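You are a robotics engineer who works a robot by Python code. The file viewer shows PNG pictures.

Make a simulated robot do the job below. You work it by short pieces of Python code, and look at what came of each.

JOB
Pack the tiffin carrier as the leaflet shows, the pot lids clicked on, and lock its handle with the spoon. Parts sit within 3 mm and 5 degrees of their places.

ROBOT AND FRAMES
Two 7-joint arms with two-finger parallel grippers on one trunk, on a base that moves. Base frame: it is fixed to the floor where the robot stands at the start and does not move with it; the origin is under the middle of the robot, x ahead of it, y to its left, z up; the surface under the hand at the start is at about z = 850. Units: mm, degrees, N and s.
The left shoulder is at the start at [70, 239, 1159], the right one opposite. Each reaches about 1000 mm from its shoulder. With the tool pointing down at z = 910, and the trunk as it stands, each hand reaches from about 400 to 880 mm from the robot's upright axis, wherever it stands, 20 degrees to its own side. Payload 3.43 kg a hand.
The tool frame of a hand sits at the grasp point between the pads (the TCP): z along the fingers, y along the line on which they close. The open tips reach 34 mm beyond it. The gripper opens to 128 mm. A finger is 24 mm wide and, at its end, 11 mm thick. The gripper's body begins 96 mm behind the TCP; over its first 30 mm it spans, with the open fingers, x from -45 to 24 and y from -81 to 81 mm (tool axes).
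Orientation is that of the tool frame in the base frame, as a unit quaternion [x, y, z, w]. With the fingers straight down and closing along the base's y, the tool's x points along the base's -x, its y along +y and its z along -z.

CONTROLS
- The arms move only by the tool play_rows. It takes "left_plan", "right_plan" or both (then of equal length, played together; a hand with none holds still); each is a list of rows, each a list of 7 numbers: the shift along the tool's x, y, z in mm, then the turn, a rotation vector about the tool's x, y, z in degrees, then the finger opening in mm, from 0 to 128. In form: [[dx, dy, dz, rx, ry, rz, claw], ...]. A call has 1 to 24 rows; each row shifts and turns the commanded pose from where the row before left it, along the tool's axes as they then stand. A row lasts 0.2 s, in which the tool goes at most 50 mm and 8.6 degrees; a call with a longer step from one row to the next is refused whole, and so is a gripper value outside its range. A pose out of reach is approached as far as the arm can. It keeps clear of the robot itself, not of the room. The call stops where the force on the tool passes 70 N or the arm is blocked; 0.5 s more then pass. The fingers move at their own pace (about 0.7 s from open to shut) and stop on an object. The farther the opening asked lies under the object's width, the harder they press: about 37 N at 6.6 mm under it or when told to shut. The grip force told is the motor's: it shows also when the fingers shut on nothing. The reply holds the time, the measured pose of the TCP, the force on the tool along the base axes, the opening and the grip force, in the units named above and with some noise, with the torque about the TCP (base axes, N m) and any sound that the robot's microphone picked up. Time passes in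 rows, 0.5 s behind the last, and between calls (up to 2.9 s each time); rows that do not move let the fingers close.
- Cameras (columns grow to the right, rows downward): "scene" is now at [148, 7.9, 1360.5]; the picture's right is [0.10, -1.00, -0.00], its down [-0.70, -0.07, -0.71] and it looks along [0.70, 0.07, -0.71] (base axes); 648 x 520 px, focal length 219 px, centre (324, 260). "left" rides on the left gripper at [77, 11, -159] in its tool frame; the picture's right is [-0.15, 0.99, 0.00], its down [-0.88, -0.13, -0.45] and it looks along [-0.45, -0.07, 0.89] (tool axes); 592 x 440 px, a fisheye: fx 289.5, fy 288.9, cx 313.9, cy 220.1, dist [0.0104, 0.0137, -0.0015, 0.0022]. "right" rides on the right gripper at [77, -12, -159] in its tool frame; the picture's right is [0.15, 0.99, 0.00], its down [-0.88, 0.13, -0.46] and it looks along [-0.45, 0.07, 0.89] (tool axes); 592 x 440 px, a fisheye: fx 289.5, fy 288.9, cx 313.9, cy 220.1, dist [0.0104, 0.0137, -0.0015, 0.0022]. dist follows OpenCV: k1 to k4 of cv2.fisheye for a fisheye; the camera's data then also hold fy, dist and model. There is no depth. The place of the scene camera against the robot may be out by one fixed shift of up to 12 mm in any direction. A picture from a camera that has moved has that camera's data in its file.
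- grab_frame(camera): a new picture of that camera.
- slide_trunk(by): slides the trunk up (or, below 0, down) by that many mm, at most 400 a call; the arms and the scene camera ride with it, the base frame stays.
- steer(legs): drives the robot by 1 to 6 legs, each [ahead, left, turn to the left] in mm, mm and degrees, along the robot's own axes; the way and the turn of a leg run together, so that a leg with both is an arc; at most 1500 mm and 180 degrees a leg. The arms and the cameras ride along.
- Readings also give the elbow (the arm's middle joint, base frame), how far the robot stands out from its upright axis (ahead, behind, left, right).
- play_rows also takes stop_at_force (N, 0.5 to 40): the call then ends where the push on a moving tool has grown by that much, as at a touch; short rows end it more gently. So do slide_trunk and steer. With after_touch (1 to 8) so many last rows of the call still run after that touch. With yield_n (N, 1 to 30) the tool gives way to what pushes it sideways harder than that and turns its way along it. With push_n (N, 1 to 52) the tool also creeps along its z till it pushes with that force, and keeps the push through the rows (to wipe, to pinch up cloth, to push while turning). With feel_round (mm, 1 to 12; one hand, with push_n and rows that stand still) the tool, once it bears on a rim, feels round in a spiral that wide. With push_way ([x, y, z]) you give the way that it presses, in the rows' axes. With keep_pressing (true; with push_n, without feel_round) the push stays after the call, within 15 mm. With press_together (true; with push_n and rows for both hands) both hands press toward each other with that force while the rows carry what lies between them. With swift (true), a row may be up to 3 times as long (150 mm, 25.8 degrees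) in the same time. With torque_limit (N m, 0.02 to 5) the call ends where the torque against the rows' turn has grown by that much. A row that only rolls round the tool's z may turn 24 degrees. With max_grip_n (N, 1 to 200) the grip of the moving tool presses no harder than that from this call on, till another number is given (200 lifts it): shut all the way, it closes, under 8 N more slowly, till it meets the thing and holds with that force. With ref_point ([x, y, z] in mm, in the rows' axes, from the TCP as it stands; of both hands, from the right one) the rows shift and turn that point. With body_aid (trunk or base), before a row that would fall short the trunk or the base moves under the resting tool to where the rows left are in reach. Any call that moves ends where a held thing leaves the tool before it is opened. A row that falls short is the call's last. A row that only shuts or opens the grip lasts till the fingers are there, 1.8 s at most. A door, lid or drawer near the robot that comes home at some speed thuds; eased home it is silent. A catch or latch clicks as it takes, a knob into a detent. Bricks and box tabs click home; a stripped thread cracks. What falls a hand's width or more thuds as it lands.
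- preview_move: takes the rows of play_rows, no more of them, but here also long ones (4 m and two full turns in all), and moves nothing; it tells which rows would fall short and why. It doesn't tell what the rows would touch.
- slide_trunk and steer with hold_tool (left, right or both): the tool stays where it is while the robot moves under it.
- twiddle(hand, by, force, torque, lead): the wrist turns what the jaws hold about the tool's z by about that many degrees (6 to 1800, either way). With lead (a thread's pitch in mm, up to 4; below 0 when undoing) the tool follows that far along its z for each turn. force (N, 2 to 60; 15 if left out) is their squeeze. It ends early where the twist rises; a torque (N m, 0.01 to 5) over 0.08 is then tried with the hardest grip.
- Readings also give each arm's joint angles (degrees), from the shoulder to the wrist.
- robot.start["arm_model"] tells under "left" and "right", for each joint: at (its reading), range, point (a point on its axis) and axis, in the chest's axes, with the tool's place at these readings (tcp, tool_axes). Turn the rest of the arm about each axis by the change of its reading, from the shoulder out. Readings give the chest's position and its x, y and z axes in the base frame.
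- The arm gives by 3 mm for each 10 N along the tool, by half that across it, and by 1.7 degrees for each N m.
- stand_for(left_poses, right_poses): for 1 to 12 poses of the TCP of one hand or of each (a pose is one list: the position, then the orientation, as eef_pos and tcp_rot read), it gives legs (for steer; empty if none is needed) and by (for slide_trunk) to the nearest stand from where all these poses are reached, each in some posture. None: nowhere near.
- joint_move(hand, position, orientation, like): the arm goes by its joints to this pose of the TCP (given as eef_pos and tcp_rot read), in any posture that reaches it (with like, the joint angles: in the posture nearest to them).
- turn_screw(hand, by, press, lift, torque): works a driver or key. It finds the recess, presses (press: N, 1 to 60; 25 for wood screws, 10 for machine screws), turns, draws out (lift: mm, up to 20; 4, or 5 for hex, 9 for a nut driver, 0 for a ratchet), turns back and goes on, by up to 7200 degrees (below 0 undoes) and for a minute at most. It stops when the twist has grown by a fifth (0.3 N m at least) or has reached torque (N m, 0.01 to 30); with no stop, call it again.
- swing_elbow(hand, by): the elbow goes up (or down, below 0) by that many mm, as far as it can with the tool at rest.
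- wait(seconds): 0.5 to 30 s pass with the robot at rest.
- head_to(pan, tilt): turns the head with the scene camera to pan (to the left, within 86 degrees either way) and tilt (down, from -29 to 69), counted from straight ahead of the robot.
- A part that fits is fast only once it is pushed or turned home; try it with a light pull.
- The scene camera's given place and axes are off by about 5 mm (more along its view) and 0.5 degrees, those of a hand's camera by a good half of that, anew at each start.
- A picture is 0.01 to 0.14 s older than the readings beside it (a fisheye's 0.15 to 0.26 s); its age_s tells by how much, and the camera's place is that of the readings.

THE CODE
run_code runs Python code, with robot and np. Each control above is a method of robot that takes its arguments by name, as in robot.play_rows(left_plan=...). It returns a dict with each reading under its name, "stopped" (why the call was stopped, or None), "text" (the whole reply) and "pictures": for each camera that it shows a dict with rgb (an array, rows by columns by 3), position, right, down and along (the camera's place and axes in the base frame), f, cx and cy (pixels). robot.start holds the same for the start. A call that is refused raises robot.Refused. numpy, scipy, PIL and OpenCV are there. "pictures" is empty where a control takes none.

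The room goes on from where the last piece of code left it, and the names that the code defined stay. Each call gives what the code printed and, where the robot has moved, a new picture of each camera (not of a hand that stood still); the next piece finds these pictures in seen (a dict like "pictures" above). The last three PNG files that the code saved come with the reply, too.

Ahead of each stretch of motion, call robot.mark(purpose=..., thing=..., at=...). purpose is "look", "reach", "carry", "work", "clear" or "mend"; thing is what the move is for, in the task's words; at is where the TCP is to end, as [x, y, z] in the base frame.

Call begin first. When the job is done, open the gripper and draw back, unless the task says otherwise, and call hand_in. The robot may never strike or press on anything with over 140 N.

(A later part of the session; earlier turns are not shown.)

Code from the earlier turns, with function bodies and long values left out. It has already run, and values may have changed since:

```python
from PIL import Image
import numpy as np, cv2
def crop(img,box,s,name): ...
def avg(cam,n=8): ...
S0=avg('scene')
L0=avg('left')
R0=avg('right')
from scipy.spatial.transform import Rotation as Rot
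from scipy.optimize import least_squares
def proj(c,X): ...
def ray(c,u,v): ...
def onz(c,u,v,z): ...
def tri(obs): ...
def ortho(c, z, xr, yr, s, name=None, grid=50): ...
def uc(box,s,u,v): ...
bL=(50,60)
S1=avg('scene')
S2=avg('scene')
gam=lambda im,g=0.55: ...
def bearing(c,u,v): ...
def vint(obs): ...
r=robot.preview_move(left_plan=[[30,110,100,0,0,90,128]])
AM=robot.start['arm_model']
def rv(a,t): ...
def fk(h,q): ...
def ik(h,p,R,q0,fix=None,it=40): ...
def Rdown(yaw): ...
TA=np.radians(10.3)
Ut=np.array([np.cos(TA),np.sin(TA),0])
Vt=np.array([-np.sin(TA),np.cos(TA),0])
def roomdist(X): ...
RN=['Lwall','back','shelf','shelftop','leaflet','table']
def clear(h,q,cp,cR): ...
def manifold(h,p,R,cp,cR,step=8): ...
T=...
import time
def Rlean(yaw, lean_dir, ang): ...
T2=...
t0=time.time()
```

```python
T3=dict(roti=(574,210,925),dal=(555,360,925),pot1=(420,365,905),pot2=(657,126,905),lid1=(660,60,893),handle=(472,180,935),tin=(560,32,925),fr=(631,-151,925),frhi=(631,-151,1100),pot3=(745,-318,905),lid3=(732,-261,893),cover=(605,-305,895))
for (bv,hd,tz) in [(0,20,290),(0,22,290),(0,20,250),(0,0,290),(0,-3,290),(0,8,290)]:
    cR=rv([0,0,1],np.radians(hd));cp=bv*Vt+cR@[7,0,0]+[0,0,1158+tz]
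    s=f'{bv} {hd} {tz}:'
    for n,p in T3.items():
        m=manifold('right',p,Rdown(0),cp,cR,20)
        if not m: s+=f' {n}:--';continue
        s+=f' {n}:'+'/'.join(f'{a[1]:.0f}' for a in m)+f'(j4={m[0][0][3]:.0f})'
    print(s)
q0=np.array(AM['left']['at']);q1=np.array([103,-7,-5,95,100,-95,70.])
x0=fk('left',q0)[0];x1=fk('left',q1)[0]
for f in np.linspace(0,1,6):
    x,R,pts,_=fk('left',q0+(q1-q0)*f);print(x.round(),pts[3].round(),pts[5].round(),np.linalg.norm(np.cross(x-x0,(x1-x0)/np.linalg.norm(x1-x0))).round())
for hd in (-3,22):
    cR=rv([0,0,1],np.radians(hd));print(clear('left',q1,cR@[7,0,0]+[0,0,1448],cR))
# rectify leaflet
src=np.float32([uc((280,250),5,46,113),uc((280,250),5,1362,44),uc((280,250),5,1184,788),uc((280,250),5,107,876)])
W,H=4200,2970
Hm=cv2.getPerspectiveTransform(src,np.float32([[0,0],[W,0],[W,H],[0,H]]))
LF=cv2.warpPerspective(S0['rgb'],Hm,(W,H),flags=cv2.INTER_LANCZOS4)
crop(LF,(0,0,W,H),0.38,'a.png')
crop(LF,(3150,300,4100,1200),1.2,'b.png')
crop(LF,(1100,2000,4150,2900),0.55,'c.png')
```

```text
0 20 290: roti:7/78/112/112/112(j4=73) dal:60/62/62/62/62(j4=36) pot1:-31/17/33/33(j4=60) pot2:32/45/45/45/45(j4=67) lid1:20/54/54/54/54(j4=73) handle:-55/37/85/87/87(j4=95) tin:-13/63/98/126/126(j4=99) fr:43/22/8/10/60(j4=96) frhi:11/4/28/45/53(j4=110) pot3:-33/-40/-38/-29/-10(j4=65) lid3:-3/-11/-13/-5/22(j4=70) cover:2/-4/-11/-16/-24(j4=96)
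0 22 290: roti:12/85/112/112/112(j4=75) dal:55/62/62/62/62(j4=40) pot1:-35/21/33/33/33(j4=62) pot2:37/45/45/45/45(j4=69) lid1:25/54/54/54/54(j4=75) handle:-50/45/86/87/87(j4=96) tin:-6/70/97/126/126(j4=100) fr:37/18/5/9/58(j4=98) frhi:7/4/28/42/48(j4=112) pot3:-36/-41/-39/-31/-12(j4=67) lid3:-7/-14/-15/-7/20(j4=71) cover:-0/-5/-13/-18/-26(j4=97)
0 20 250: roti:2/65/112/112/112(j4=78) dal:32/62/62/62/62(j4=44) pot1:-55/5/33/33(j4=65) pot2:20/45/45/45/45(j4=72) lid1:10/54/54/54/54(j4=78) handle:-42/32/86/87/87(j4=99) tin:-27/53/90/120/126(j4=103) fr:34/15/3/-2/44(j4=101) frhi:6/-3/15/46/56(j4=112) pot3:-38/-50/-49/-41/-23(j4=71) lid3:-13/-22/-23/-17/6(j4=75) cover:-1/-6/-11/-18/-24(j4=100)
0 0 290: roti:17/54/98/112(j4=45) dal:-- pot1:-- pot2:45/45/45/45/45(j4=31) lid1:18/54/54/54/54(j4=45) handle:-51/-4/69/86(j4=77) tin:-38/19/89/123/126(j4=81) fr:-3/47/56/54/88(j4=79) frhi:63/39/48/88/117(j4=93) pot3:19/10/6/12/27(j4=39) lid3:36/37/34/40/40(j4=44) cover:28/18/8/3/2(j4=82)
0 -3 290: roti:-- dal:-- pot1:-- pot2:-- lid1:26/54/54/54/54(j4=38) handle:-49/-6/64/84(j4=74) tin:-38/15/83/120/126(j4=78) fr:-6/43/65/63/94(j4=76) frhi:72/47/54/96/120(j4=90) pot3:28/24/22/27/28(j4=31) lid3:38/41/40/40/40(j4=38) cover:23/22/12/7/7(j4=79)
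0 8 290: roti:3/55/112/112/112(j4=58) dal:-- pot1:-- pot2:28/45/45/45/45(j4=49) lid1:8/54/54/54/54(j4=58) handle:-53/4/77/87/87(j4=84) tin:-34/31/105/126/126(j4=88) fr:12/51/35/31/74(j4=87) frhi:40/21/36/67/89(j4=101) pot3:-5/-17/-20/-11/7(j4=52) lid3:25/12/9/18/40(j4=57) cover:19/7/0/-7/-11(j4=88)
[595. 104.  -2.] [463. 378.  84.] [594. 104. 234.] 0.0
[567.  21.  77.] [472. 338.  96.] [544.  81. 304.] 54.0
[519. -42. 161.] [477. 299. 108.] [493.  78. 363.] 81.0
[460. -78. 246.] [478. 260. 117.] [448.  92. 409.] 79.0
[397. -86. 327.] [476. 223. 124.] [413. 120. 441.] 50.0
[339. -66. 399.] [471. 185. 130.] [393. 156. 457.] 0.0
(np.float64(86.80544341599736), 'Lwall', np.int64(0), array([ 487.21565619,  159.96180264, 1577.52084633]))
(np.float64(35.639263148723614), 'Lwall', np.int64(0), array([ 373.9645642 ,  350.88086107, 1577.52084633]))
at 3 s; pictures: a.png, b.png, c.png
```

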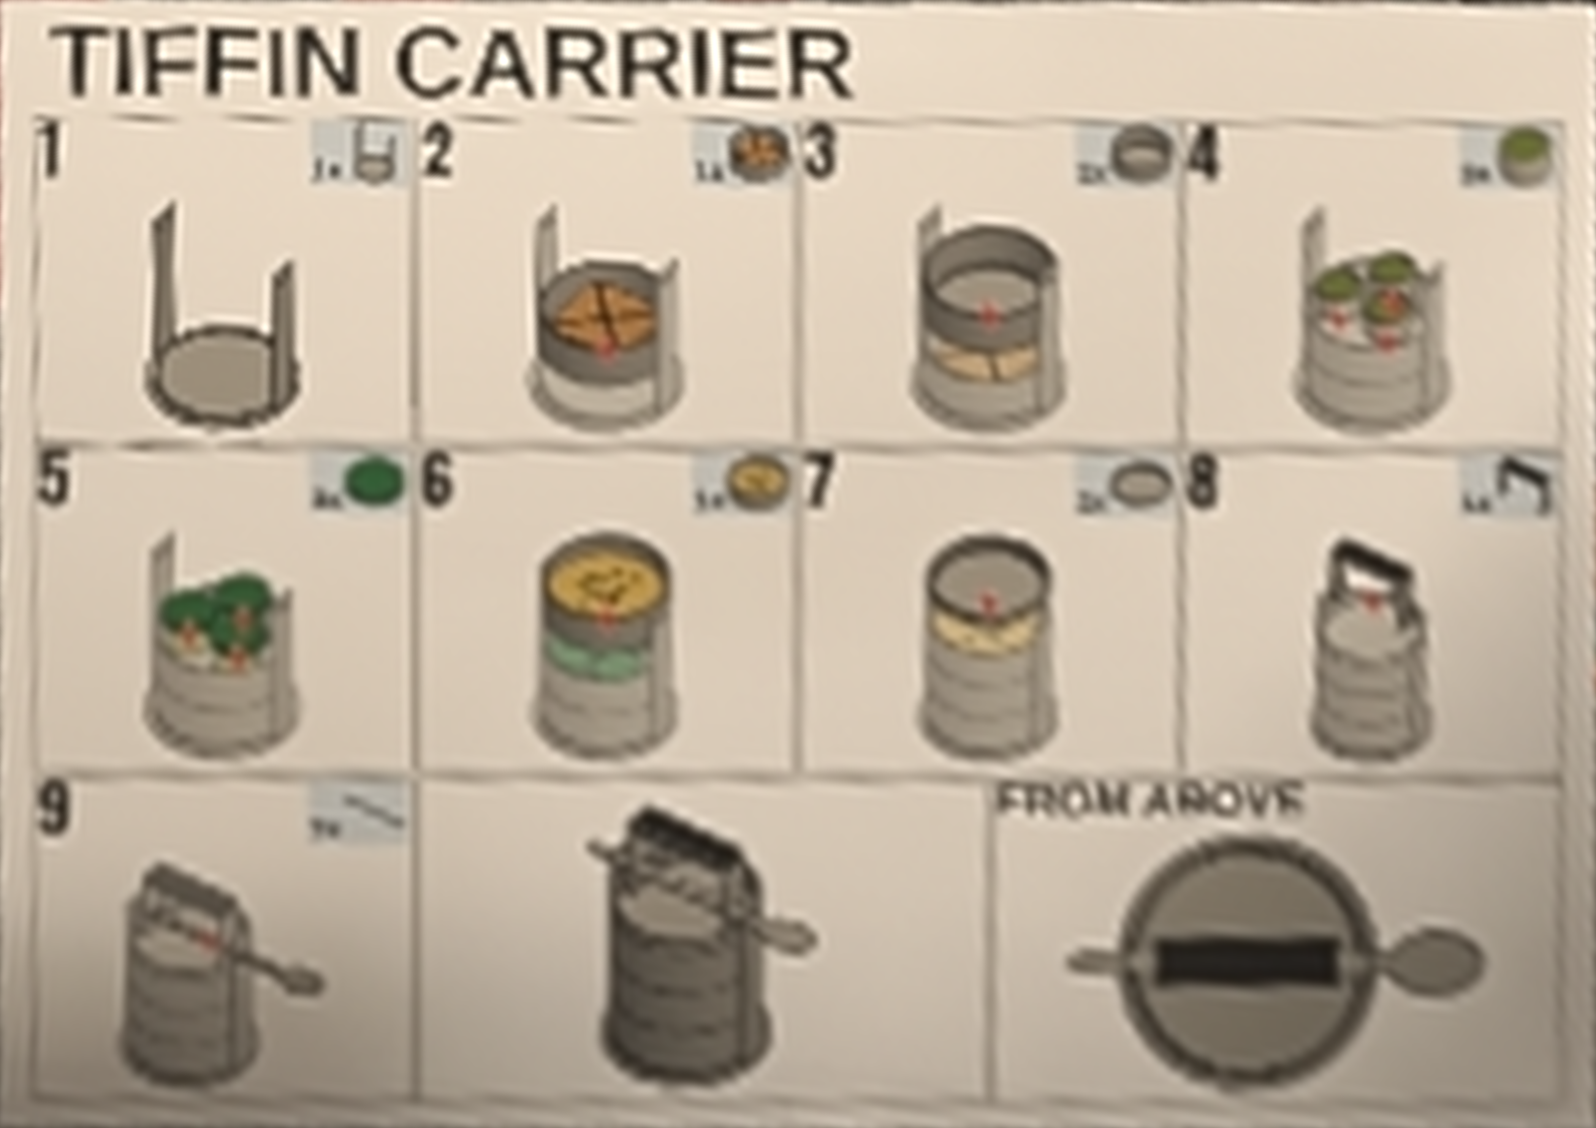

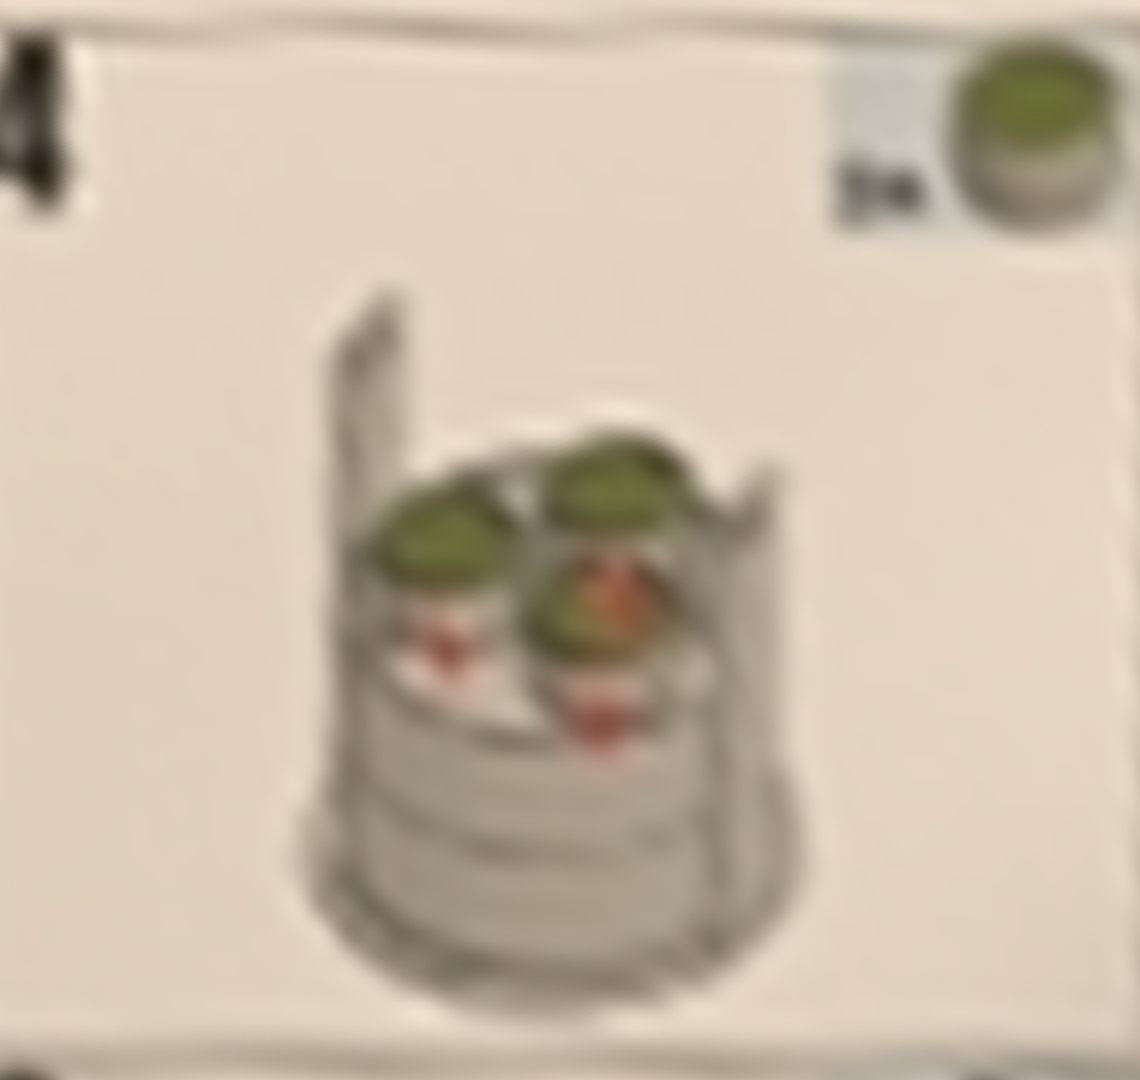

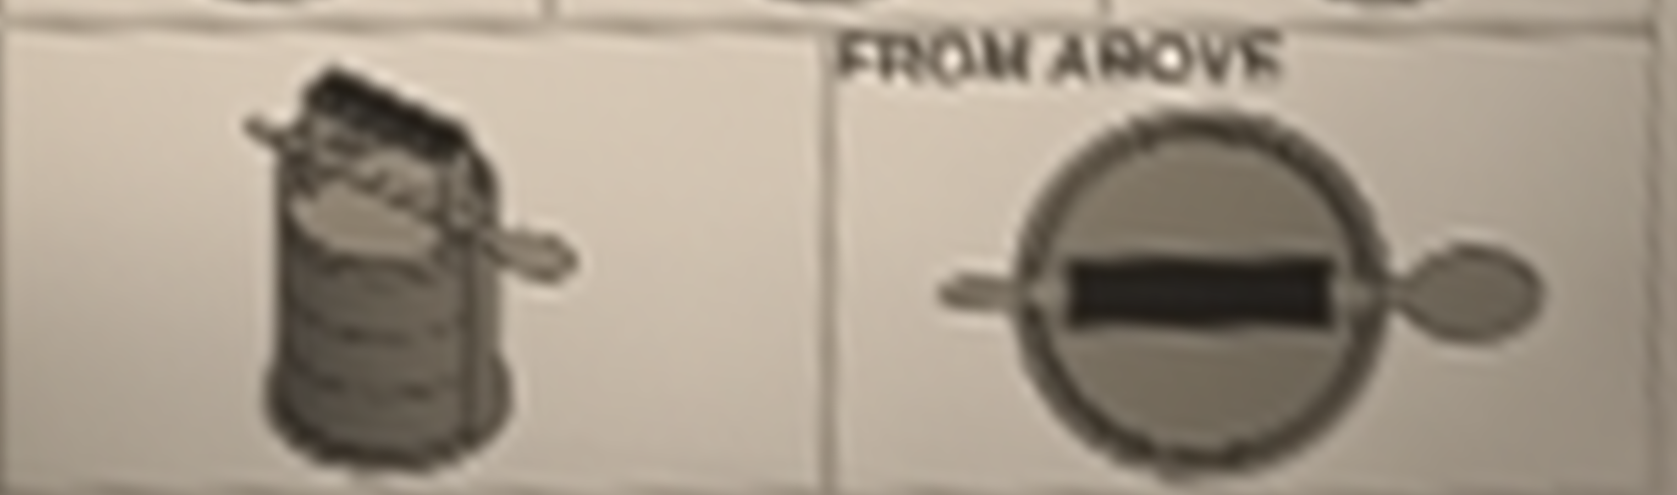

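```python
from scipy.spatial.transform import Slerp
from scipy.interpolate import CubicSpline, PchipInterpolator
np.set_printoptions(precision=2,suppress=True,linewidth=160)
ST={}
def upd(r,h='right',show=True):
    ST.update({k:v for k,v in r.items() if k!='pictures'})
    if show:
        cp,cR=chest(); c=clear(h,ST[h+'_joint angles'],cp,cR)
        known=('time_s','left_','right_','trunk travel','robot x','stands out','chest','head pan')
        extra=[l for l in r['text'].split('\n') if not l.startswith(known)]
        print(f"t={ST['time_s']} stop={r['stopped']} pos={ST[h+'_eef_pos']} ypr={ypr(h)} F={ST[h+'_force']} M={ST[h+'_moment']} w={ST[h+'_grip_width']} gf={ST[h+'_gripper_force']}\n   q={ST[h+'_joint angles']} elbow={ST[h+'_elbow']} clr={c[0]:.0f} {c[1]} seg{c[2]} base={ST['robot x, y, heading']} chest={ST['chest position']}",extra)
        for l in r['text'].split('\n'):
            if 'mean' in l and l.startswith(h): print('   ',l)
    return r
def chest(): return np.array(ST['chest position']),np.array(ST['chest axes']).T
def pose(h='right'): return np.array(ST[h+'_eef_pos'],float),Rot.from_quat(ST[h+'_tcp_rot']).as_matrix()
def ypr(h='right'): return Rot.from_matrix(pose(h)[1]@np.diag([-1.,1,-1])).as_euler('zyx',degrees=True).round(1)
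robot.mark(purpose="clear",thing="arms above the leaflet",at=[466,-239,1460])
r=upd(robot.slide_trunk(by=290))
L1=avg('left');R1=avg('right')
cp,cR=chest()
x,R,_,_=fk('left',q1);pL=cp+cR@x
robot.mark(purpose="clear",thing="left arm away from the wall",at=pL.round().tolist())
r=upd(robot.joint_move(hand='left',position=pL.tolist(),orientation=Rot.from_matrix(cR@R).as_quat().tolist(),like=q1.tolist()),'left')
r=upd(robot.head_to(pan=-15,tilt=48))
```

```text
t=7.3 stop=None pos=[467.0, -238.0, 1460.0] ypr=[ 0.   0.1 -0. ] F=[-1.0, 0.2, -0.5] M=[0.01, -0.03, 0.02] w=128.0 gf=0.0
   q=[104.4, 45.8, -65.4, 117.0, -63.1, 115.0, -100.4] elbow=[376.4, -527.5, 1542.1] clr=139 shelftop seg2 base=[-1.0, -1.5, -0.2] chest=[6.5, -0.9, 1448.1] []
t=10.8 stop=None pos=[346.0, -68.1, 1846.2] ypr=[-40.4  13.4 -75.4] F=[0.7, 0.3, -1.4] M=[-0.03, 0.0, -0.01] w=127.9 gf=0.1
   q=[103.4, -5.5, -6.5, 95.7, 101.4, -93.2, 70.4] elbow=[476.0, 194.6, 1579.1] clr=82 Lwall seg0 base=[-1.0, -1.5, -0.2] chest=[5.2, -2.0, 1448.1] []
t=12.2 stop=None pos=[466.4, -237.9, 1459.9] ypr=[ 0.   0.1 -0. ] F=[0.7, -0.6, 0.0] M=[0.0, 0.01, -0.02] w=128.0 gf=0.0
   q=[104.4, 45.7, -65.5, 116.9, -63.2, 115.1, -100.5] elbow=[376.1, -527.8, 1542.2] clr=140 shelftop seg2 base=[-1.0, -1.5, -0.2] chest=[5.2, -2.0, 1448.1] []
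at 12 s; pictures: scene, right, left
```

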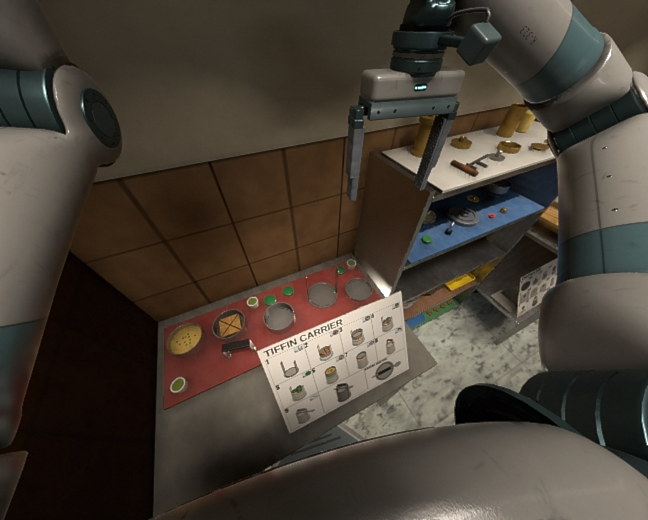

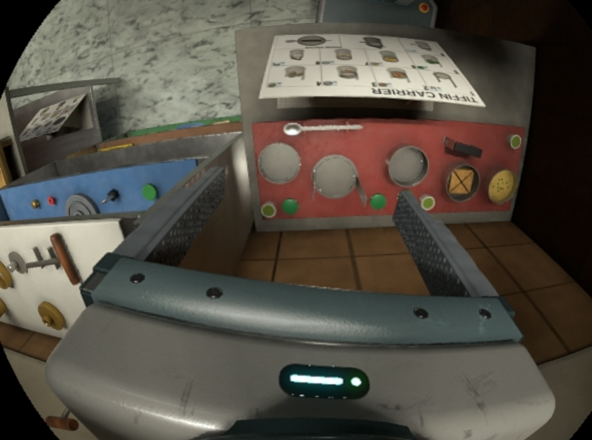

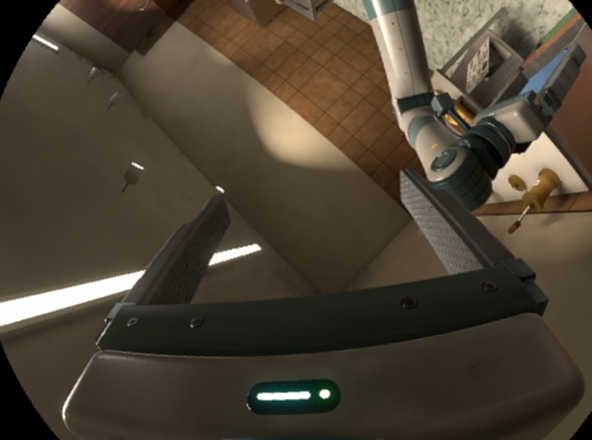

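```python
def mkrows(wps,grip,h='right',v=42,w=7.5,n=None,ease=True,start=None):
    p0,R0_=start if start is not None else pose(h)
    P=[p0]+[np.array(a[0],float) for a in wps];Rs=[R0_]
    for a in wps: Rs.append(Rs[-1] if a[1] is None else (Rdown(a[1]) if np.isscalar(a[1]) else a[1]))
    RR=Rot.from_matrix(np.array(Rs))
    d=[max(np.linalg.norm(P[i+1]-P[i])/v,np.degrees((RR[i].inv()*RR[i+1]).magnitude())/w,1e-3) for i in range(len(P)-1)]
    t=np.r_[0,np.cumsum(d)];sl=Slerp(t,RR);P=np.array(P)
    f=PchipInterpolator(t,P) if len(P)>2 else (lambda s:np.array([np.interp(s,t,P[:,k]) for k in range(3)]).T)
    N=n or max(1,int(np.ceil(t[-1])))
    while True:
        wt=np.ones(N)
        if ease and N>=3: wt[0]=.55;wt[-1]=.45
        s=np.minimum(np.r_[0,np.cumsum(wt)]/wt.sum()*t[-1],t[-1]);X=f(s);Q=sl(s);rows=[]
        for i in range(N):
            rows.append(list(Q[i].inv().apply(X[i+1]-X[i]))+list(np.degrees((Q[i].inv()*Q[i+1]).as_rotvec()))+[grip])
        a=np.array(rows)
        if np.linalg.norm(a[:,:3],axis=1).max()<=min(49.5,v*1.15) and np.linalg.norm(a[:,3:6],axis=1).max()<=8.5: break
        N+=1
    return [[float(x) for x in r] for r in rows]
def go(wps,grip,h='right',v=42,w=7.5,n=None,ease=True,still=0,check=True,**kw):
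    rows=mkrows(wps,grip,h,v,w,n,ease)+[[0,0,0,0,0,0,grip]]*still
    if check and len(rows)<=24:
        t=robot.preview_move(**{h+'_plan':rows})['text']
        if 'every row is in reach' not in t: print('PREVIEW:',t); raise RuntimeError('not in reach')
    for i in range(0,len(rows),24):
        r=upd(robot.play_rows(**{h+'_plan':rows[i:i+24]},**kw),h)
        if r['stopped']: break
    return r
V={}
def snap(name,cam='right',n=6):
    c=avg(cam,n)
    if cam!='scene': c['p'],c['R']=pose(cam); c['w']=ST[cam+'_grip_width']
    V[name]=c; return c
robot.mark(purpose="reach",thing="roti tin",at=[574,210,925])
r=go([((590,-140,1100),-45)],128)
c=snap('a1')
print(robot.grab_frame(camera='right').keys())
crop(gam(c['rgb'],.75),(0,0,592,330),2.7,'a.png')
```

```text
t=14.7 stop=None pos=[590.5, -140.9, 1100.8] ypr=[-45.2  -0.   -0.3] F=[0.1, 0.1, -0.1] M=[-0.01, 0.0, 0.02] w=128.0 gf=0.0
   q=[81.5, 32.5, -94.9, 102.4, -99.5, 82.5, -64.1] elbow=[444.4, -442.0, 1389.6] clr=49 shelf seg1 base=[-1.0, -1.5, -0.2] chest=[5.5, -1.2, 1447.7] ["right joints allow a turn about the tool's z of: [240.0, -100.0]"]
dict_keys(['stopped', 'text', 'taken', 'pictures'])
at 15 s; pictures: scene, right, a.png
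```

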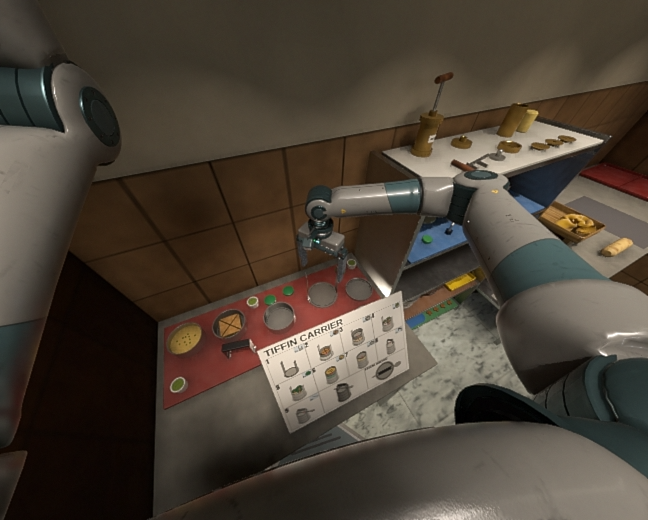

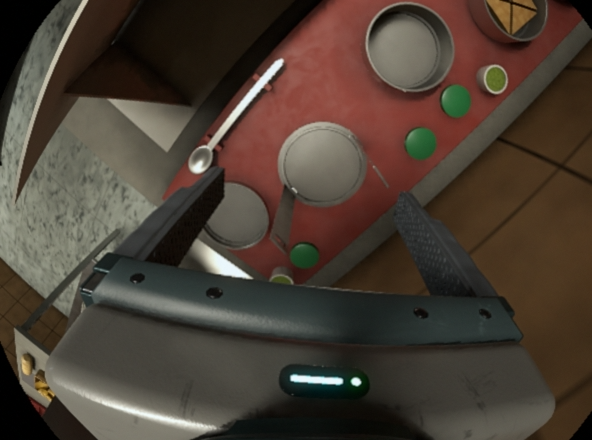

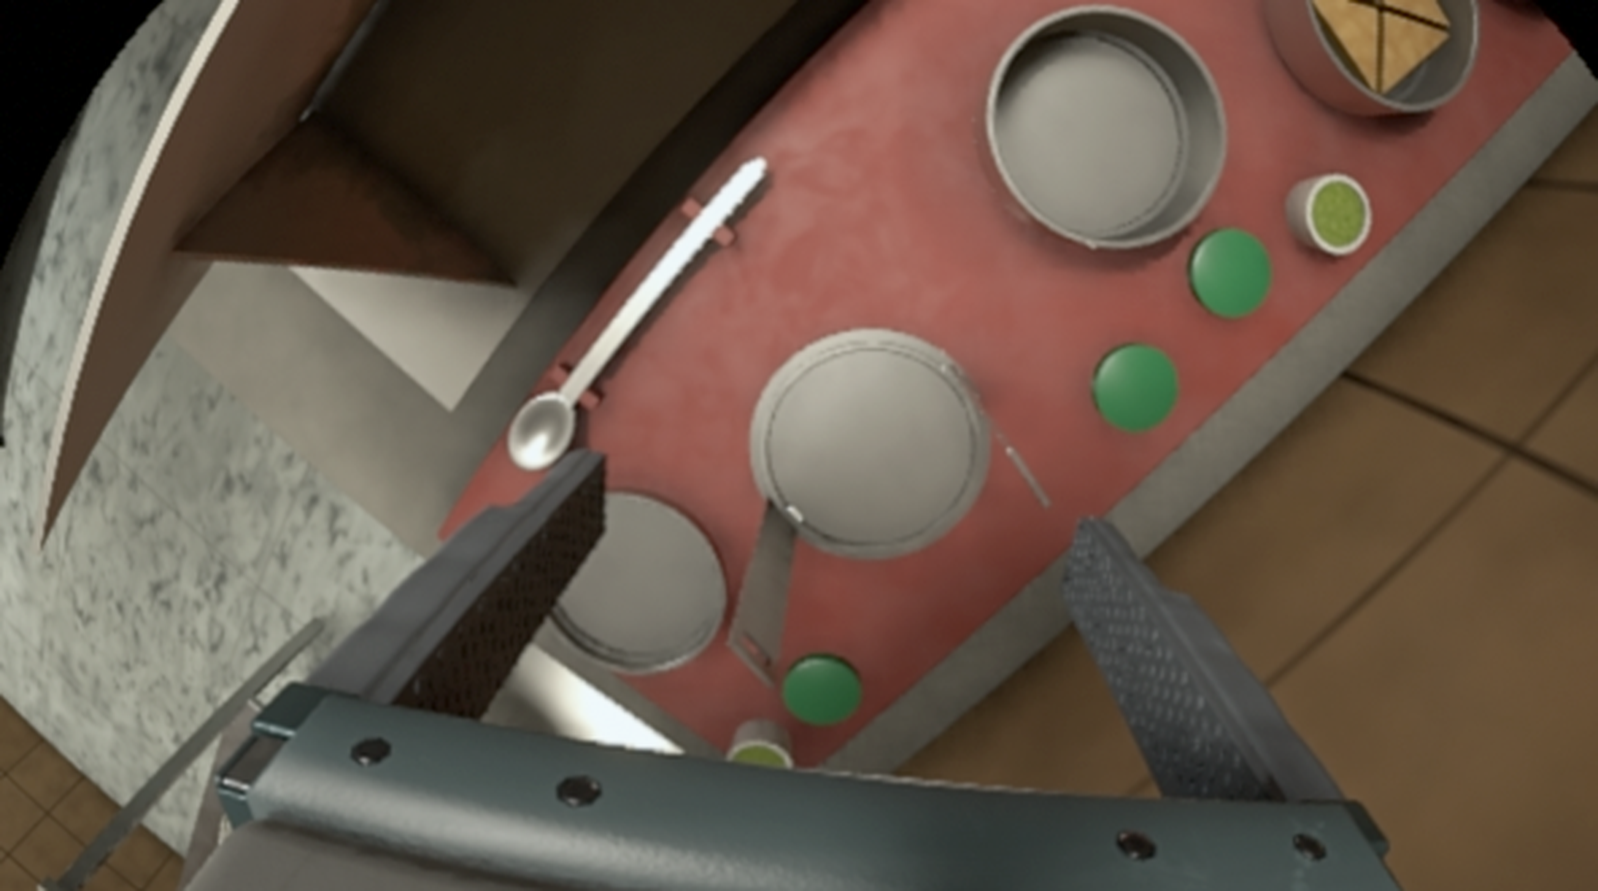

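```python
r=go([((590,10,1065),-68)],128); c=snap('a2')
r=go([((578,170,1020),-80),((574,208,985),-82)],128); c=snap('a3')
crop(gam(V['a2']['rgb'],.75),(0,0,592,330),2.7,'a.png')
crop(gam(c['rgb'],.75),(0,0,592,330),2.7,'b.png')
```

```text
t=17.1 stop=None pos=[587.0, 12.1, 1066.1] ypr=[-68.    0.2   0.3] F=[0.3, -0.4, 1.0] M=[0.01, 0.0, 0.05] w=128.0 gf=0.0
   q=[76.9, 13.6, -93.8, 90.9, -103.0, 83.1, -33.7] elbow=[483.2, -309.3, 1348.7] clr=94 shelf seg0 base=[-1.0, -1.5, -0.2] chest=[7.2, 0.0, 1447.3] ["right joints allow a turn about the tool's z of: [220.0, -140.0]"]
t=19.1 stop=None pos=[573.8, 208.4, 982.4] ypr=[-81.7  -0.4  -0.1] F=[-0.4, -0.3, 1.3] M=[-0.01, 0.02, -0.02] w=128.0 gf=0.0
   q=[69.0, -14.8, -96.4, 56.5, -107.4, 78.2, -24.0] elbow=[446.7, -102.2, 1299.0] clr=117 back seg2 base=[-1.0, -1.5, -0.2] chest=[6.1, 1.1, 1448.5] ["right joints allow a turn about the tool's z of: [200.0, -140.0]"]
at 19 s; pictures: scene, right, a.png, b.png
```

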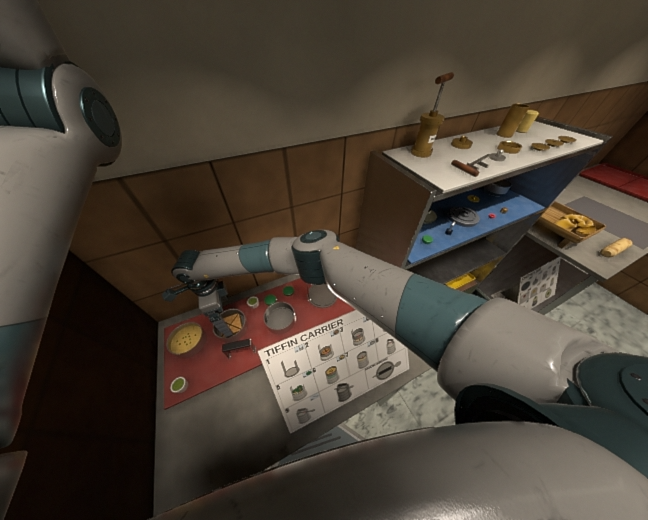

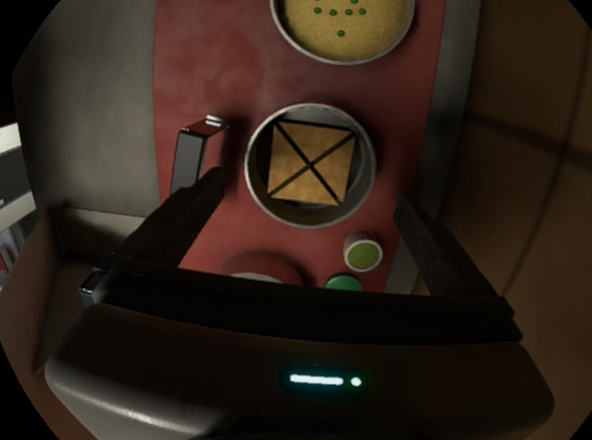

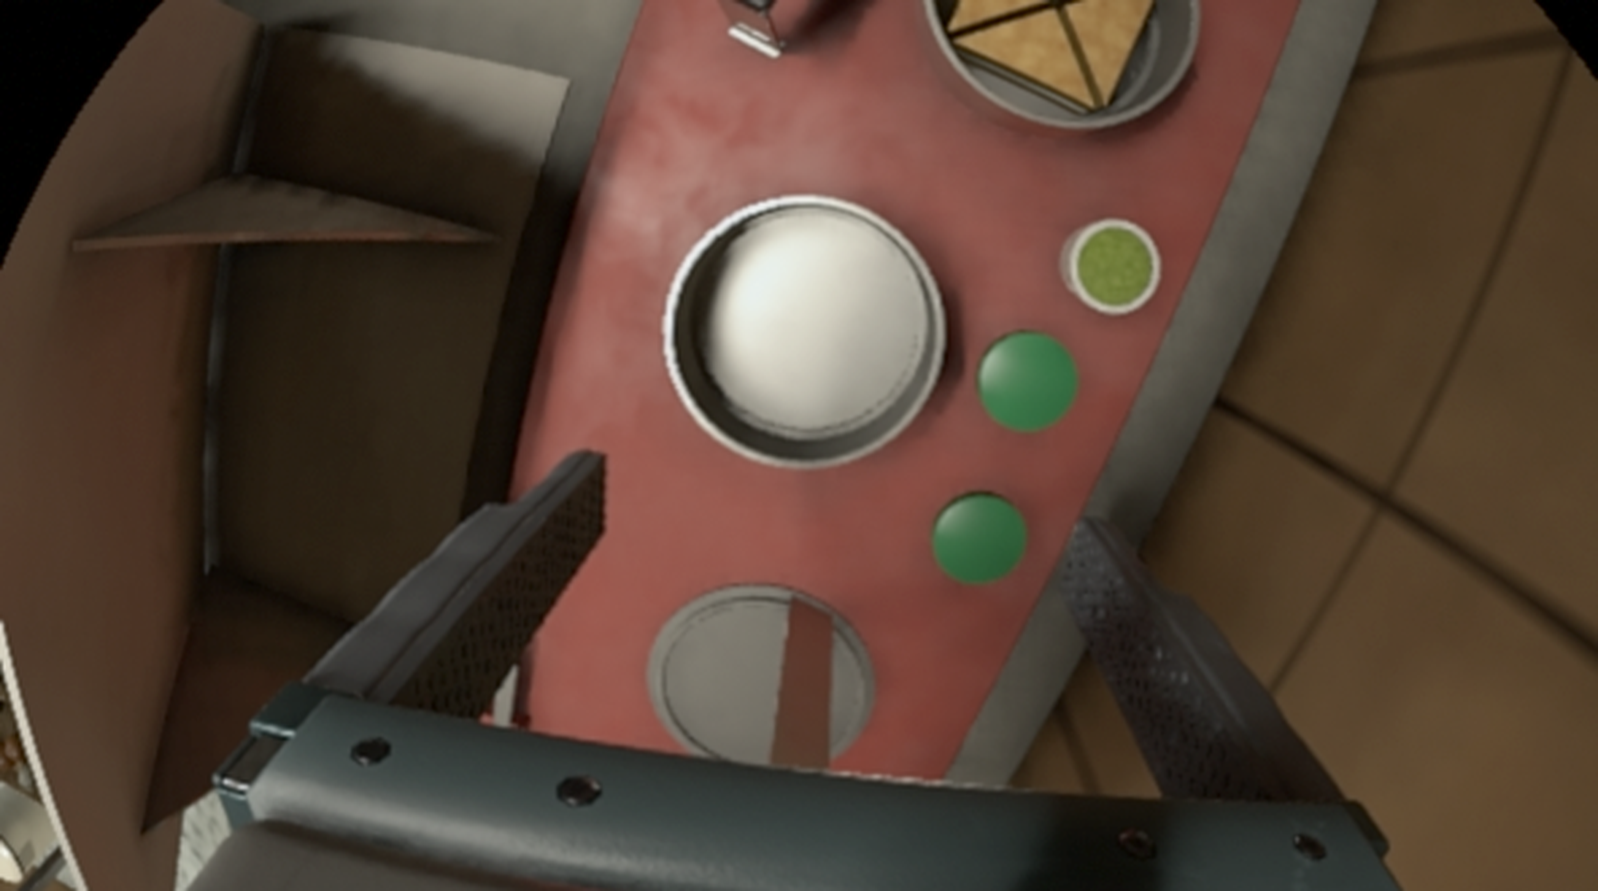

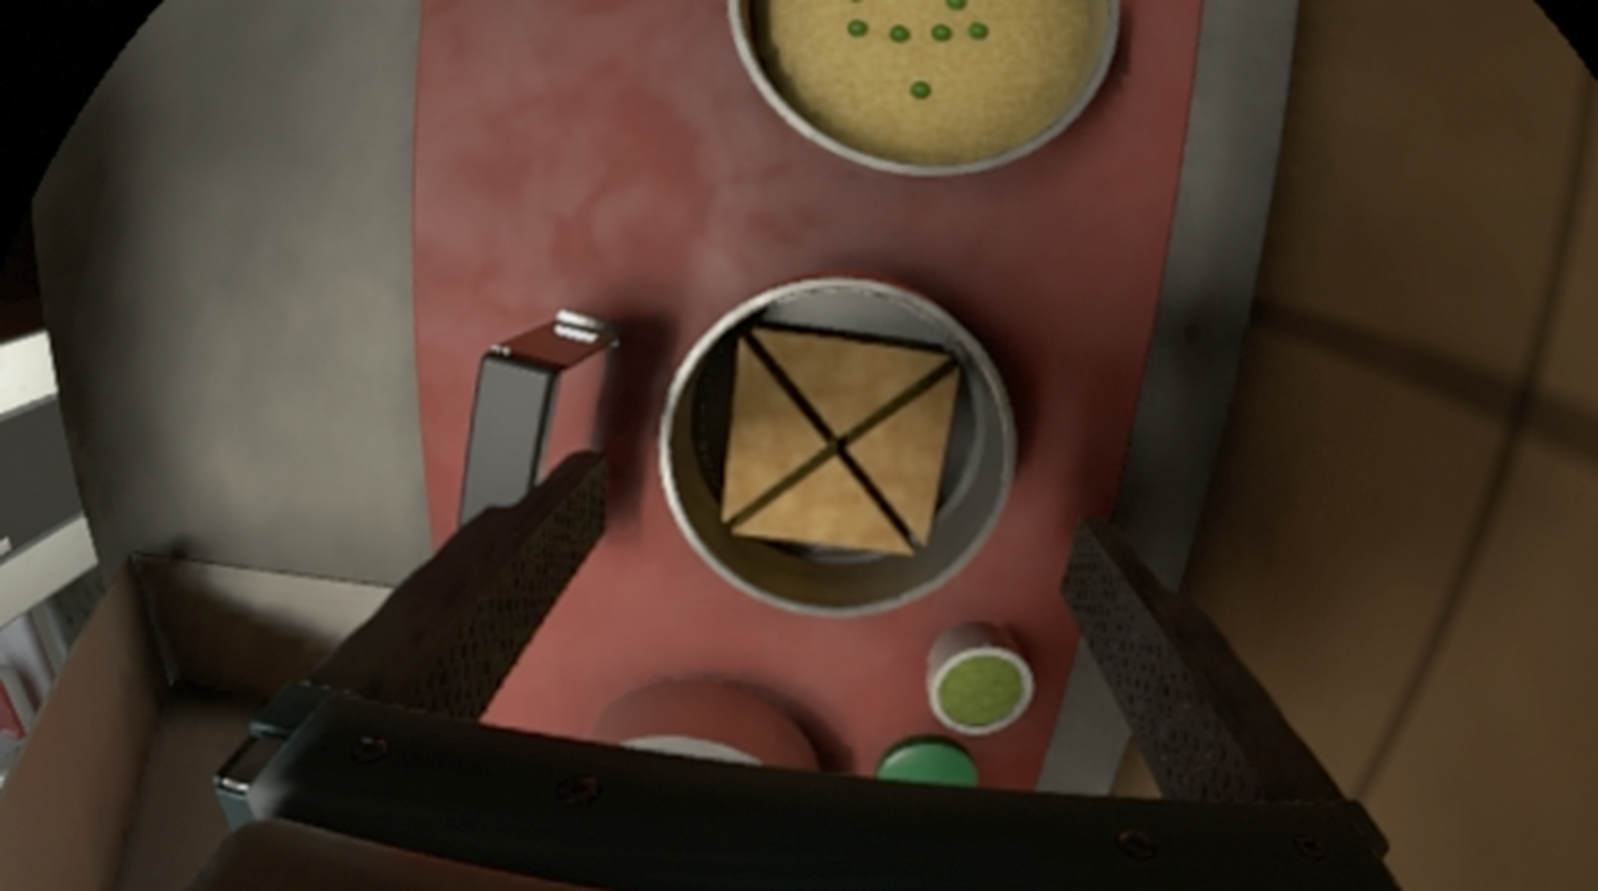

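```python
for n in ['a1','a2','a3']:
    c=V[n];print(n,c['R'].T@(c['position']-c['p']),c['R'].T@c['along']*100,c['R'].T@c['right']*100)
print(seen['right']['position'],V['a3']['position'])
for i in range(4):
    g=robot.grab_frame(camera='right')['pictures']['right'];print(g['position'],g['along']*100,g['age_s'])
c=V['a2']
for sx in (-12,12):
    for sy in (-64,64):
        print(sx,sy,proj(c,c['p']+c['R']@[sx,sy,34]))
im=np.hstack([cv2.resize(gam(c['rgb'],.6)[155:215,190:250],None,fx=12,fy=12,interpolation=cv2.INTER_CUBIC),cv2.resize(gam(R0['rgb'],.6)[180:240,375:435],None,fx=12,fy=12,interpolation=cv2.INTER_CUBIC)])
Image.fromarray(im).save('a.png')
g=avg('right');print(np.abs(g['rgb'].astype(float)-V['a3']['rgb']).mean(), cv2.phaseCorrelate(g['rgb'][60:260,200:400,1].astype(float),V['a3']['rgb'][60:260,200:400,1].astype(float)))
```

```text
a1 [  79.13   -9.41 -158.84] [-45.1    6.84  88.99] [14.8  98.9  -0.09]
a2 [  79.27  -11.75 -157.2 ] [-44.94   6.97  89.07] [14.75 98.9  -0.3 ]
a3 [  79.06  -10.99 -159.83] [-45.11   6.66  89.  ] [14.43 98.95 -0.1 ]
[ 550.4  285.2 1142. ] [ 550.4  285.2 1142. ]
[ 550.4  285.2 1142. ] [ 13.72 -43.76 -88.86] 0.197
[ 550.4  285.2 1142. ] [ 13.72 -43.76 -88.86] 0.197
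[ 550.4  285.2 1142. ] [ 13.72 -43.76 -88.86] 0.197
[ 550.4  285.2 1142. ] [ 13.72 -43.76 -88.86] 0.197
-12 -64 [[225.19 202.2 ]]
-12 64 [[393.29 224.47]]
12 -64 [[226.04 171.54]]
12 64 [[401.62 195.92]]
1.1537443693693694 ((0.0036710592591049362, -0.007728576188597458), 0.992035595296911)
at 19 s; pictures: a.png
```

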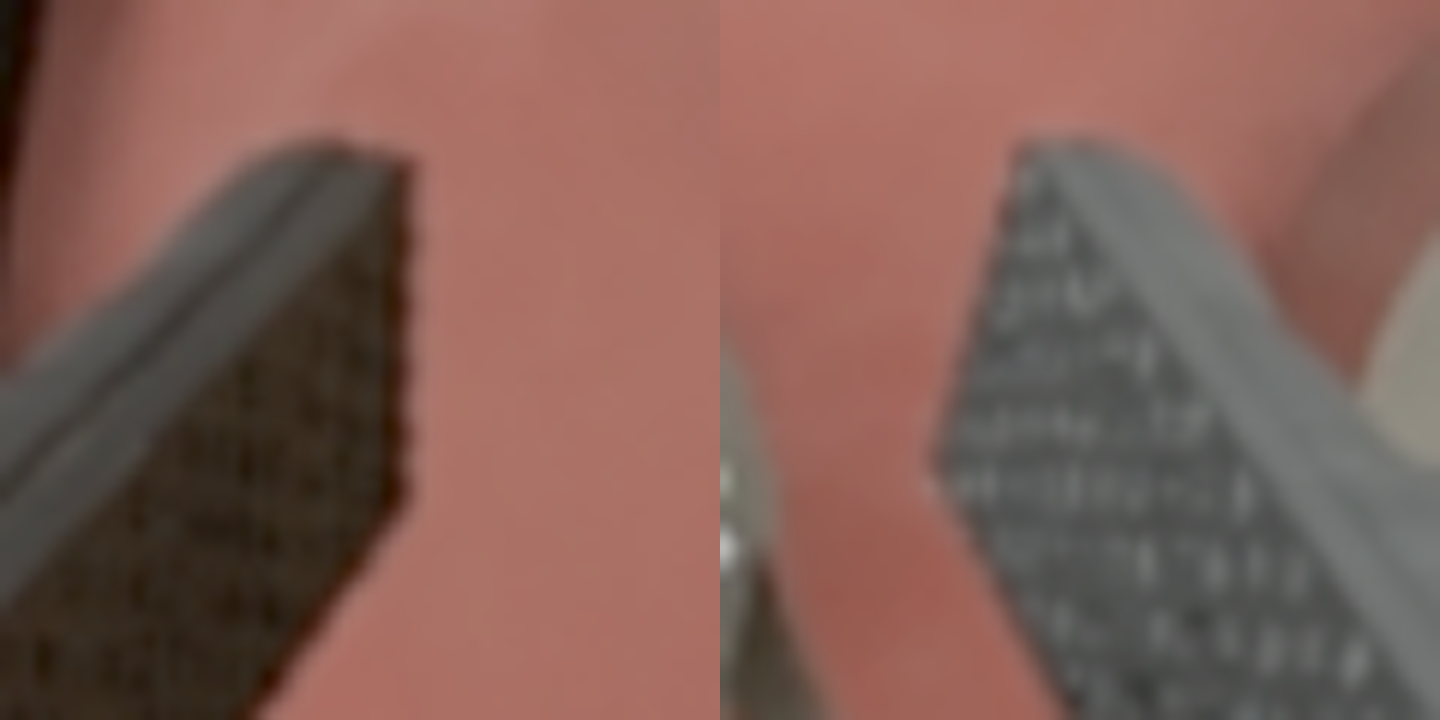

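```python
print({k:v['position'] for k,v in r['pictures'].items()})
r=upd(robot.wait(seconds=0.8));print(r['text'])
c=snap('a4');print(c['position'],c['R'].T@(c['position']-c['p']),c['R'].T@c['along']*100,c['R'].T@c['right']*100)
print(cv2.phaseCorrelate(c['rgb'][60:260,230:390,1].astype(float),V['a3']['rgb'][60:260,230:390,1].astype(float)), proj(V['a3'],[574,210,900])-proj(c,[574,210,900]))
Rs=Rot.from_quat(robot.start['right_tcp_rot']).as_matrix();print(Rs.T@(R0['position']-robot.start['right_eef_pos']),Rs.T@R0['along']*100,Rs.T@R0['right']*100)
```

```text
{}
t=19.9 stop=None pos=[573.7, 208.8, 982.4] ypr=[-81.7  -0.5   0. ] F=[-0.8, 0.0, -0.6] M=[0.02, 0.03, 0.01] w=128.0 gf=0.1
   q=[69.0, -14.8, -96.4, 56.5, -107.5, 78.2, -23.9] elbow=[446.7, -102.2, 1299.0] clr=117 back seg2 base=[-1.0, -1.5, -0.2] chest=[6.7, 1.1, 1448.3] []
    right_mean force: [-0.26, -0.2, -0.14]
time_s: 19.9
left_eef_pos: [347.6, -64.3, 1846.4]
left_tcp_rot: [0.339, 0.712, -0.603, 0.123]
left_force: [0.2, 0.6, 0.7]
left_mean force: [0.09, -0.03, 0.11]
left_moment: [0.01, 0.0, 0.02]
left_grip_width: 127.9
left_gripper_force: 0.2
left_joint angles: [103.6, -5.5, -6.5, 95.6, 101.4, -93.1, 70.5]
left_elbow: [476.8, 195.4, 1578.5]
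right_eef_pos: [573.7, 208.8, 982.4]
right_tcp_rot: [0.654, 0.756, 0.003, 0.003]
right_force: [-0.8, 0.0, -0.6]
right_mean force: [-0.26, -0.2, -0.14]
right_moment: [0.02, 0.03, 0.01]
right_grip_width: 128.0
right_gripper_force: 0.1
right_joint angles: [69.0, -14.8, -96.4, 56.5, -107.5, 78.2, -23.9]
right_elbow: [446.7, -102.2, 1299.0]
trunk travel left (down, up): [-929.0, 11.0]
robot x, y, heading: [-1.0, -1.5, -0.2]
stands out: [656.0, 299.0, 308.0, 311.0]
chest position: [6.7, 1.1, 1448.3]
chest axes: [[1.0, 0.0, -0.0044], [0.0, 1.0, -0.0008], [0.0044, 0.0008, 1.0]]
head pan, tilt: [-15.0, 47.9]
[ 550.3  285.5 1142. ] [  79.17  -10.77 -159.75] [-45.19   6.56  88.97] [14.43 98.95  0.03]
((0.2536973176279247, -0.1543013844394494), 1.045815361112615) [[ 0.1  -0.47]]
[  78.62   -8.82 -158.83] [-45.26   6.85  88.91] [14.72 98.91 -0.12]
at 20 s; pictures: scene
```

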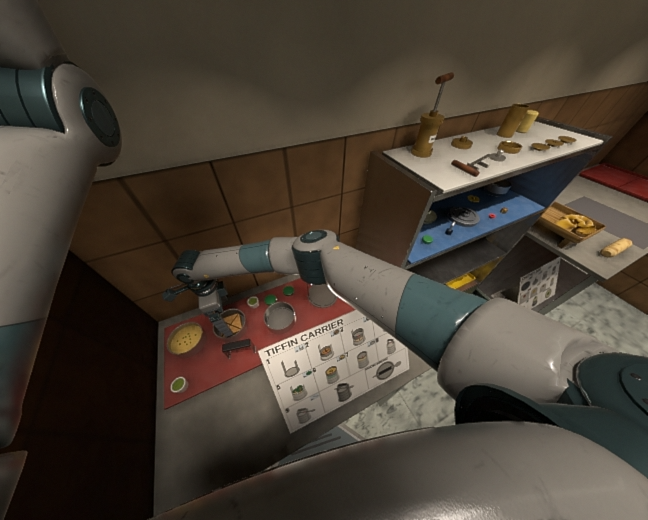

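```python
from scipy.ndimage import map_coordinates, gaussian_filter1d
R0['p']=np.array(robot.start['right_eef_pos']);R0['R']=Rs
V['R0']=R0;V['L0']=L0
def circ(o,a,dr=0): return np.c_[o[0]+(o[3]+dr)*np.cos(a),o[1]+(o[3]+dr)*np.sin(a),np.full(len(a),o[2])]
def chan(c,kind):
    f=c['rgb'].astype(float)
    if kind=='lid': return (f[...,1]-f[...,0])
    if kind=='pot': return f[...,2]
    if kind=='food': return f[...,1]-f[...,2]
    return f[...,1]
MASK=np.ones((440,592),np.uint8)
cv2.fillPoly(MASK,[np.int32([(0,440),(60,290),(100,250),(125,245),(175,185),(215,163),(228,165),(228,198),(185,265),(425,292),(389,220),(398,188),(412,189),(450,220),(495,295),(592,330),(592,440)])],0)
def edges(c,o,kind,span=4,n=72,mask=None,thr=None):
    a=np.linspace(0,2*np.pi,n,endpoint=False);u=proj(c,circ(o,a));tg=proj(c,circ(o,a+.01))-u
    nn=np.c_[tg[:,1],-tg[:,0]];nn/=np.linalg.norm(nn,axis=1)[:,None]
    nn*=np.sign(np.sum(nn*(proj(c,circ(o,a,1))-u),1))[:,None]
    s=np.arange(-span-2,span+2.01,.1);I=chan(c,kind);out=[]
    for i in range(n):
        if not(4<u[i,0]<587 and 4<u[i,1]<435): continue
        if mask is not None and not mask[int(u[i,1]),int(u[i,0])]: continue
        pts=u[i]+s[:,None]*nn[i];pr=map_coordinates(I,[pts[:,1],pts[:,0]],order=1,mode='nearest')
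        if kind in('tin','pot'): sc=-gaussian_filter1d(pr,9,order=2)*100
        elif kind=='dark': sc=gaussian_filter1d(pr,7,order=2)*100
        else: sc=-gaussian_filter1d(pr,7,order=1)*10
        k=20+sc[20:-20].argmax()
        if sc[k]>(thr or 3) and 20<k<len(s)-21: out.append(pts[k])
    return np.array(out).reshape(-1,2)
def rays(c,uv):
    a=(uv[:,0]-c['cx'])/c['f'];b=(uv[:,1]-c['cy'])/c['fy'];td=np.hypot(a,b);k=c['dist'];th=td
    for _ in range(8): th=td/(1+k[0]*th**2+k[1]*th**4+k[2]*th**6+k[3]*th**8)
    return np.c_[np.sin(th)*a/td,np.sin(th)*b/td,np.cos(th)]@np.array([c['right'],c['down'],c['along']])
def cres(c,o,uv):
    d=rays(c,uv);t=(o[2]-c['position'][2])/d[:,2];X=c['position']+d*t[:,None]
    return (np.hypot(X[:,0]-o[0],X[:,1]-o[1])-o[3])*289/t
def fit1(c,o,kind,free=(0,1),spans=(7,3,2),mask=None,thr=None):
    o=np.array(o,float);free=list(free)
    for sp in spans:
        uv=edges(c,o,kind,sp,mask=mask,thr=thr)
        if len(uv)<12: return None,uv
        def f(x): q=o.copy();q[free]=x;return cres(c,q,uv)
        o[free]=least_squares(f,o[free],loss='cauchy',f_scale=.5 if sp<4 else 1.5).x
    e=cres(c,o,uv);return o,uv[np.abs(e)<1.0]
OB=dict(roti=([574,210,906,55.5],'tin',['R0','a1','a2','a4','L0']),tin=([560,32,906,55.5],'tin',['R0','a1','a2','L0']),dal=([555,360,906,55.5],'tin',['R0','a4','L0']),
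 pot2=([657,127,888,20],'pot',['a1','a2','a4','L0']),lid1=([661,60,863,24],'lid',['a1','a2','L0']),lid2=([686,-19,863,24],'lid',['R0','a1','a2','L0']),lid3=([737,-267,863,24],'lid',['R0','a1','L0']),
 base=([632,-154,859,64],'edge',['R0','a1','a2','L0']))
E={}
for n,(o,kind,vs) in OB.items():
    for v in vs:
        q,uv=fit1(V[v],o,kind,free=(0,1,3) if kind in('lid','edge') else (0,1),mask=MASK if v!='L0' else None)
        print(n,v,q,len(uv));E[n,v]=uv
def show(c,circs=(),pts=(),box=(0,0,592,330),s=2.7,name='a.png',g=.7,X=()):
    im=np.array(Image.fromarray(gam(c['rgb'],g)).crop(box).resize((int((box[2]-box[0])*s),int((box[3]-box[1])*s)),Image.BICUBIC))
    T=lambda u:((np.array(u)-box[:2]+.5)*s-.5).round().astype(int)
    for o in circs:
        for u in T(proj(c,circ(o,np.linspace(0,2*np.pi,60)))): cv2.circle(im,tuple(int(k) for k in u),1,(0,255,255),-1)
    for P in pts:
        for u in T(P): cv2.circle(im,tuple(int(k) for k in u),1,(0,0,255),-1)
    if len(X):
        for u in T(proj(c,X)): cv2.drawMarker(im,tuple(int(k) for k in u),(255,0,255),0,7,1)
    if name: Image.fromarray(im).save(name)
    return im
for v,nm in (('a1','a.png'),('a4','b.png')): show(V[v],pts=[e for (n,w),e in E.items() if w==v],name=nm)
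```

```text
roti R0 [568.11 207.19 906.    55.5 ] 60
roti a1 [570.88 209.09 906.    55.5 ] 30
roti a2 [568.45 213.05 906.    55.5 ] 34
roti a4 [569.51 214.83 906.    55.5 ] 63
roti L0 [574.51 211.86 906.    55.5 ] 72
tin R0 [554.41  30.91 906.    55.5 ] 40
tin a1 [555.76  32.   906.    55.5 ] 64
tin a2 [553.28  34.92 906.    55.5 ] 72
tin L0 [558.05  31.88 906.    55.5 ] 72
dal R0 [551.53 349.39 906.    55.5 ] 34
dal a4 [553.42 360.86 906.    55.5 ] 35
dal L0 [558.19 359.93 906.    55.5 ] 50
pot2 a1 [654.91 126.51 888.    20.  ] 62
pot2 a2 [652.49 130.95 888.    20.  ] 48
pot2 a4 [651.78 133.9  888.    20.  ] 42
pot2 L0 [658.59 128.05 888.    20.  ] 72
lid1 a1 [657.94  63.14 863.    24.4 ] 70
lid1 a2 [655.19  64.75 863.    24.23] 72
lid1 L0 [661.58  60.97 863.    24.48] 72
lid2 R0 [680.31 -13.29 863.    26.81] 37
lid2 a1 [682.93 -16.26 863.    24.38] 72
lid2 a2 [680.37 -14.86 863.    24.5 ] 72
lid2 L0 [686.67 -19.75 863.    24.75] 72
lid3 R0 [ 735.8  -264.66  863.     24.76] 63
lid3 a1 [ 734.89 -266.39  863.     24.68] 59
lid3 L0 [ 737.92 -272.87  863.     25.43] 64
base R0 [ 631.23 -152.56  859.     64.28] 57
base a1 [ 629.94 -153.24  859.     64.52] 63
base a2 [ 627.66 -153.38  859.     64.41] 48
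base L0 [ 632.76 -159.09  859.     65.14] 61
at 20 s; pictures: a.png, b.png
```

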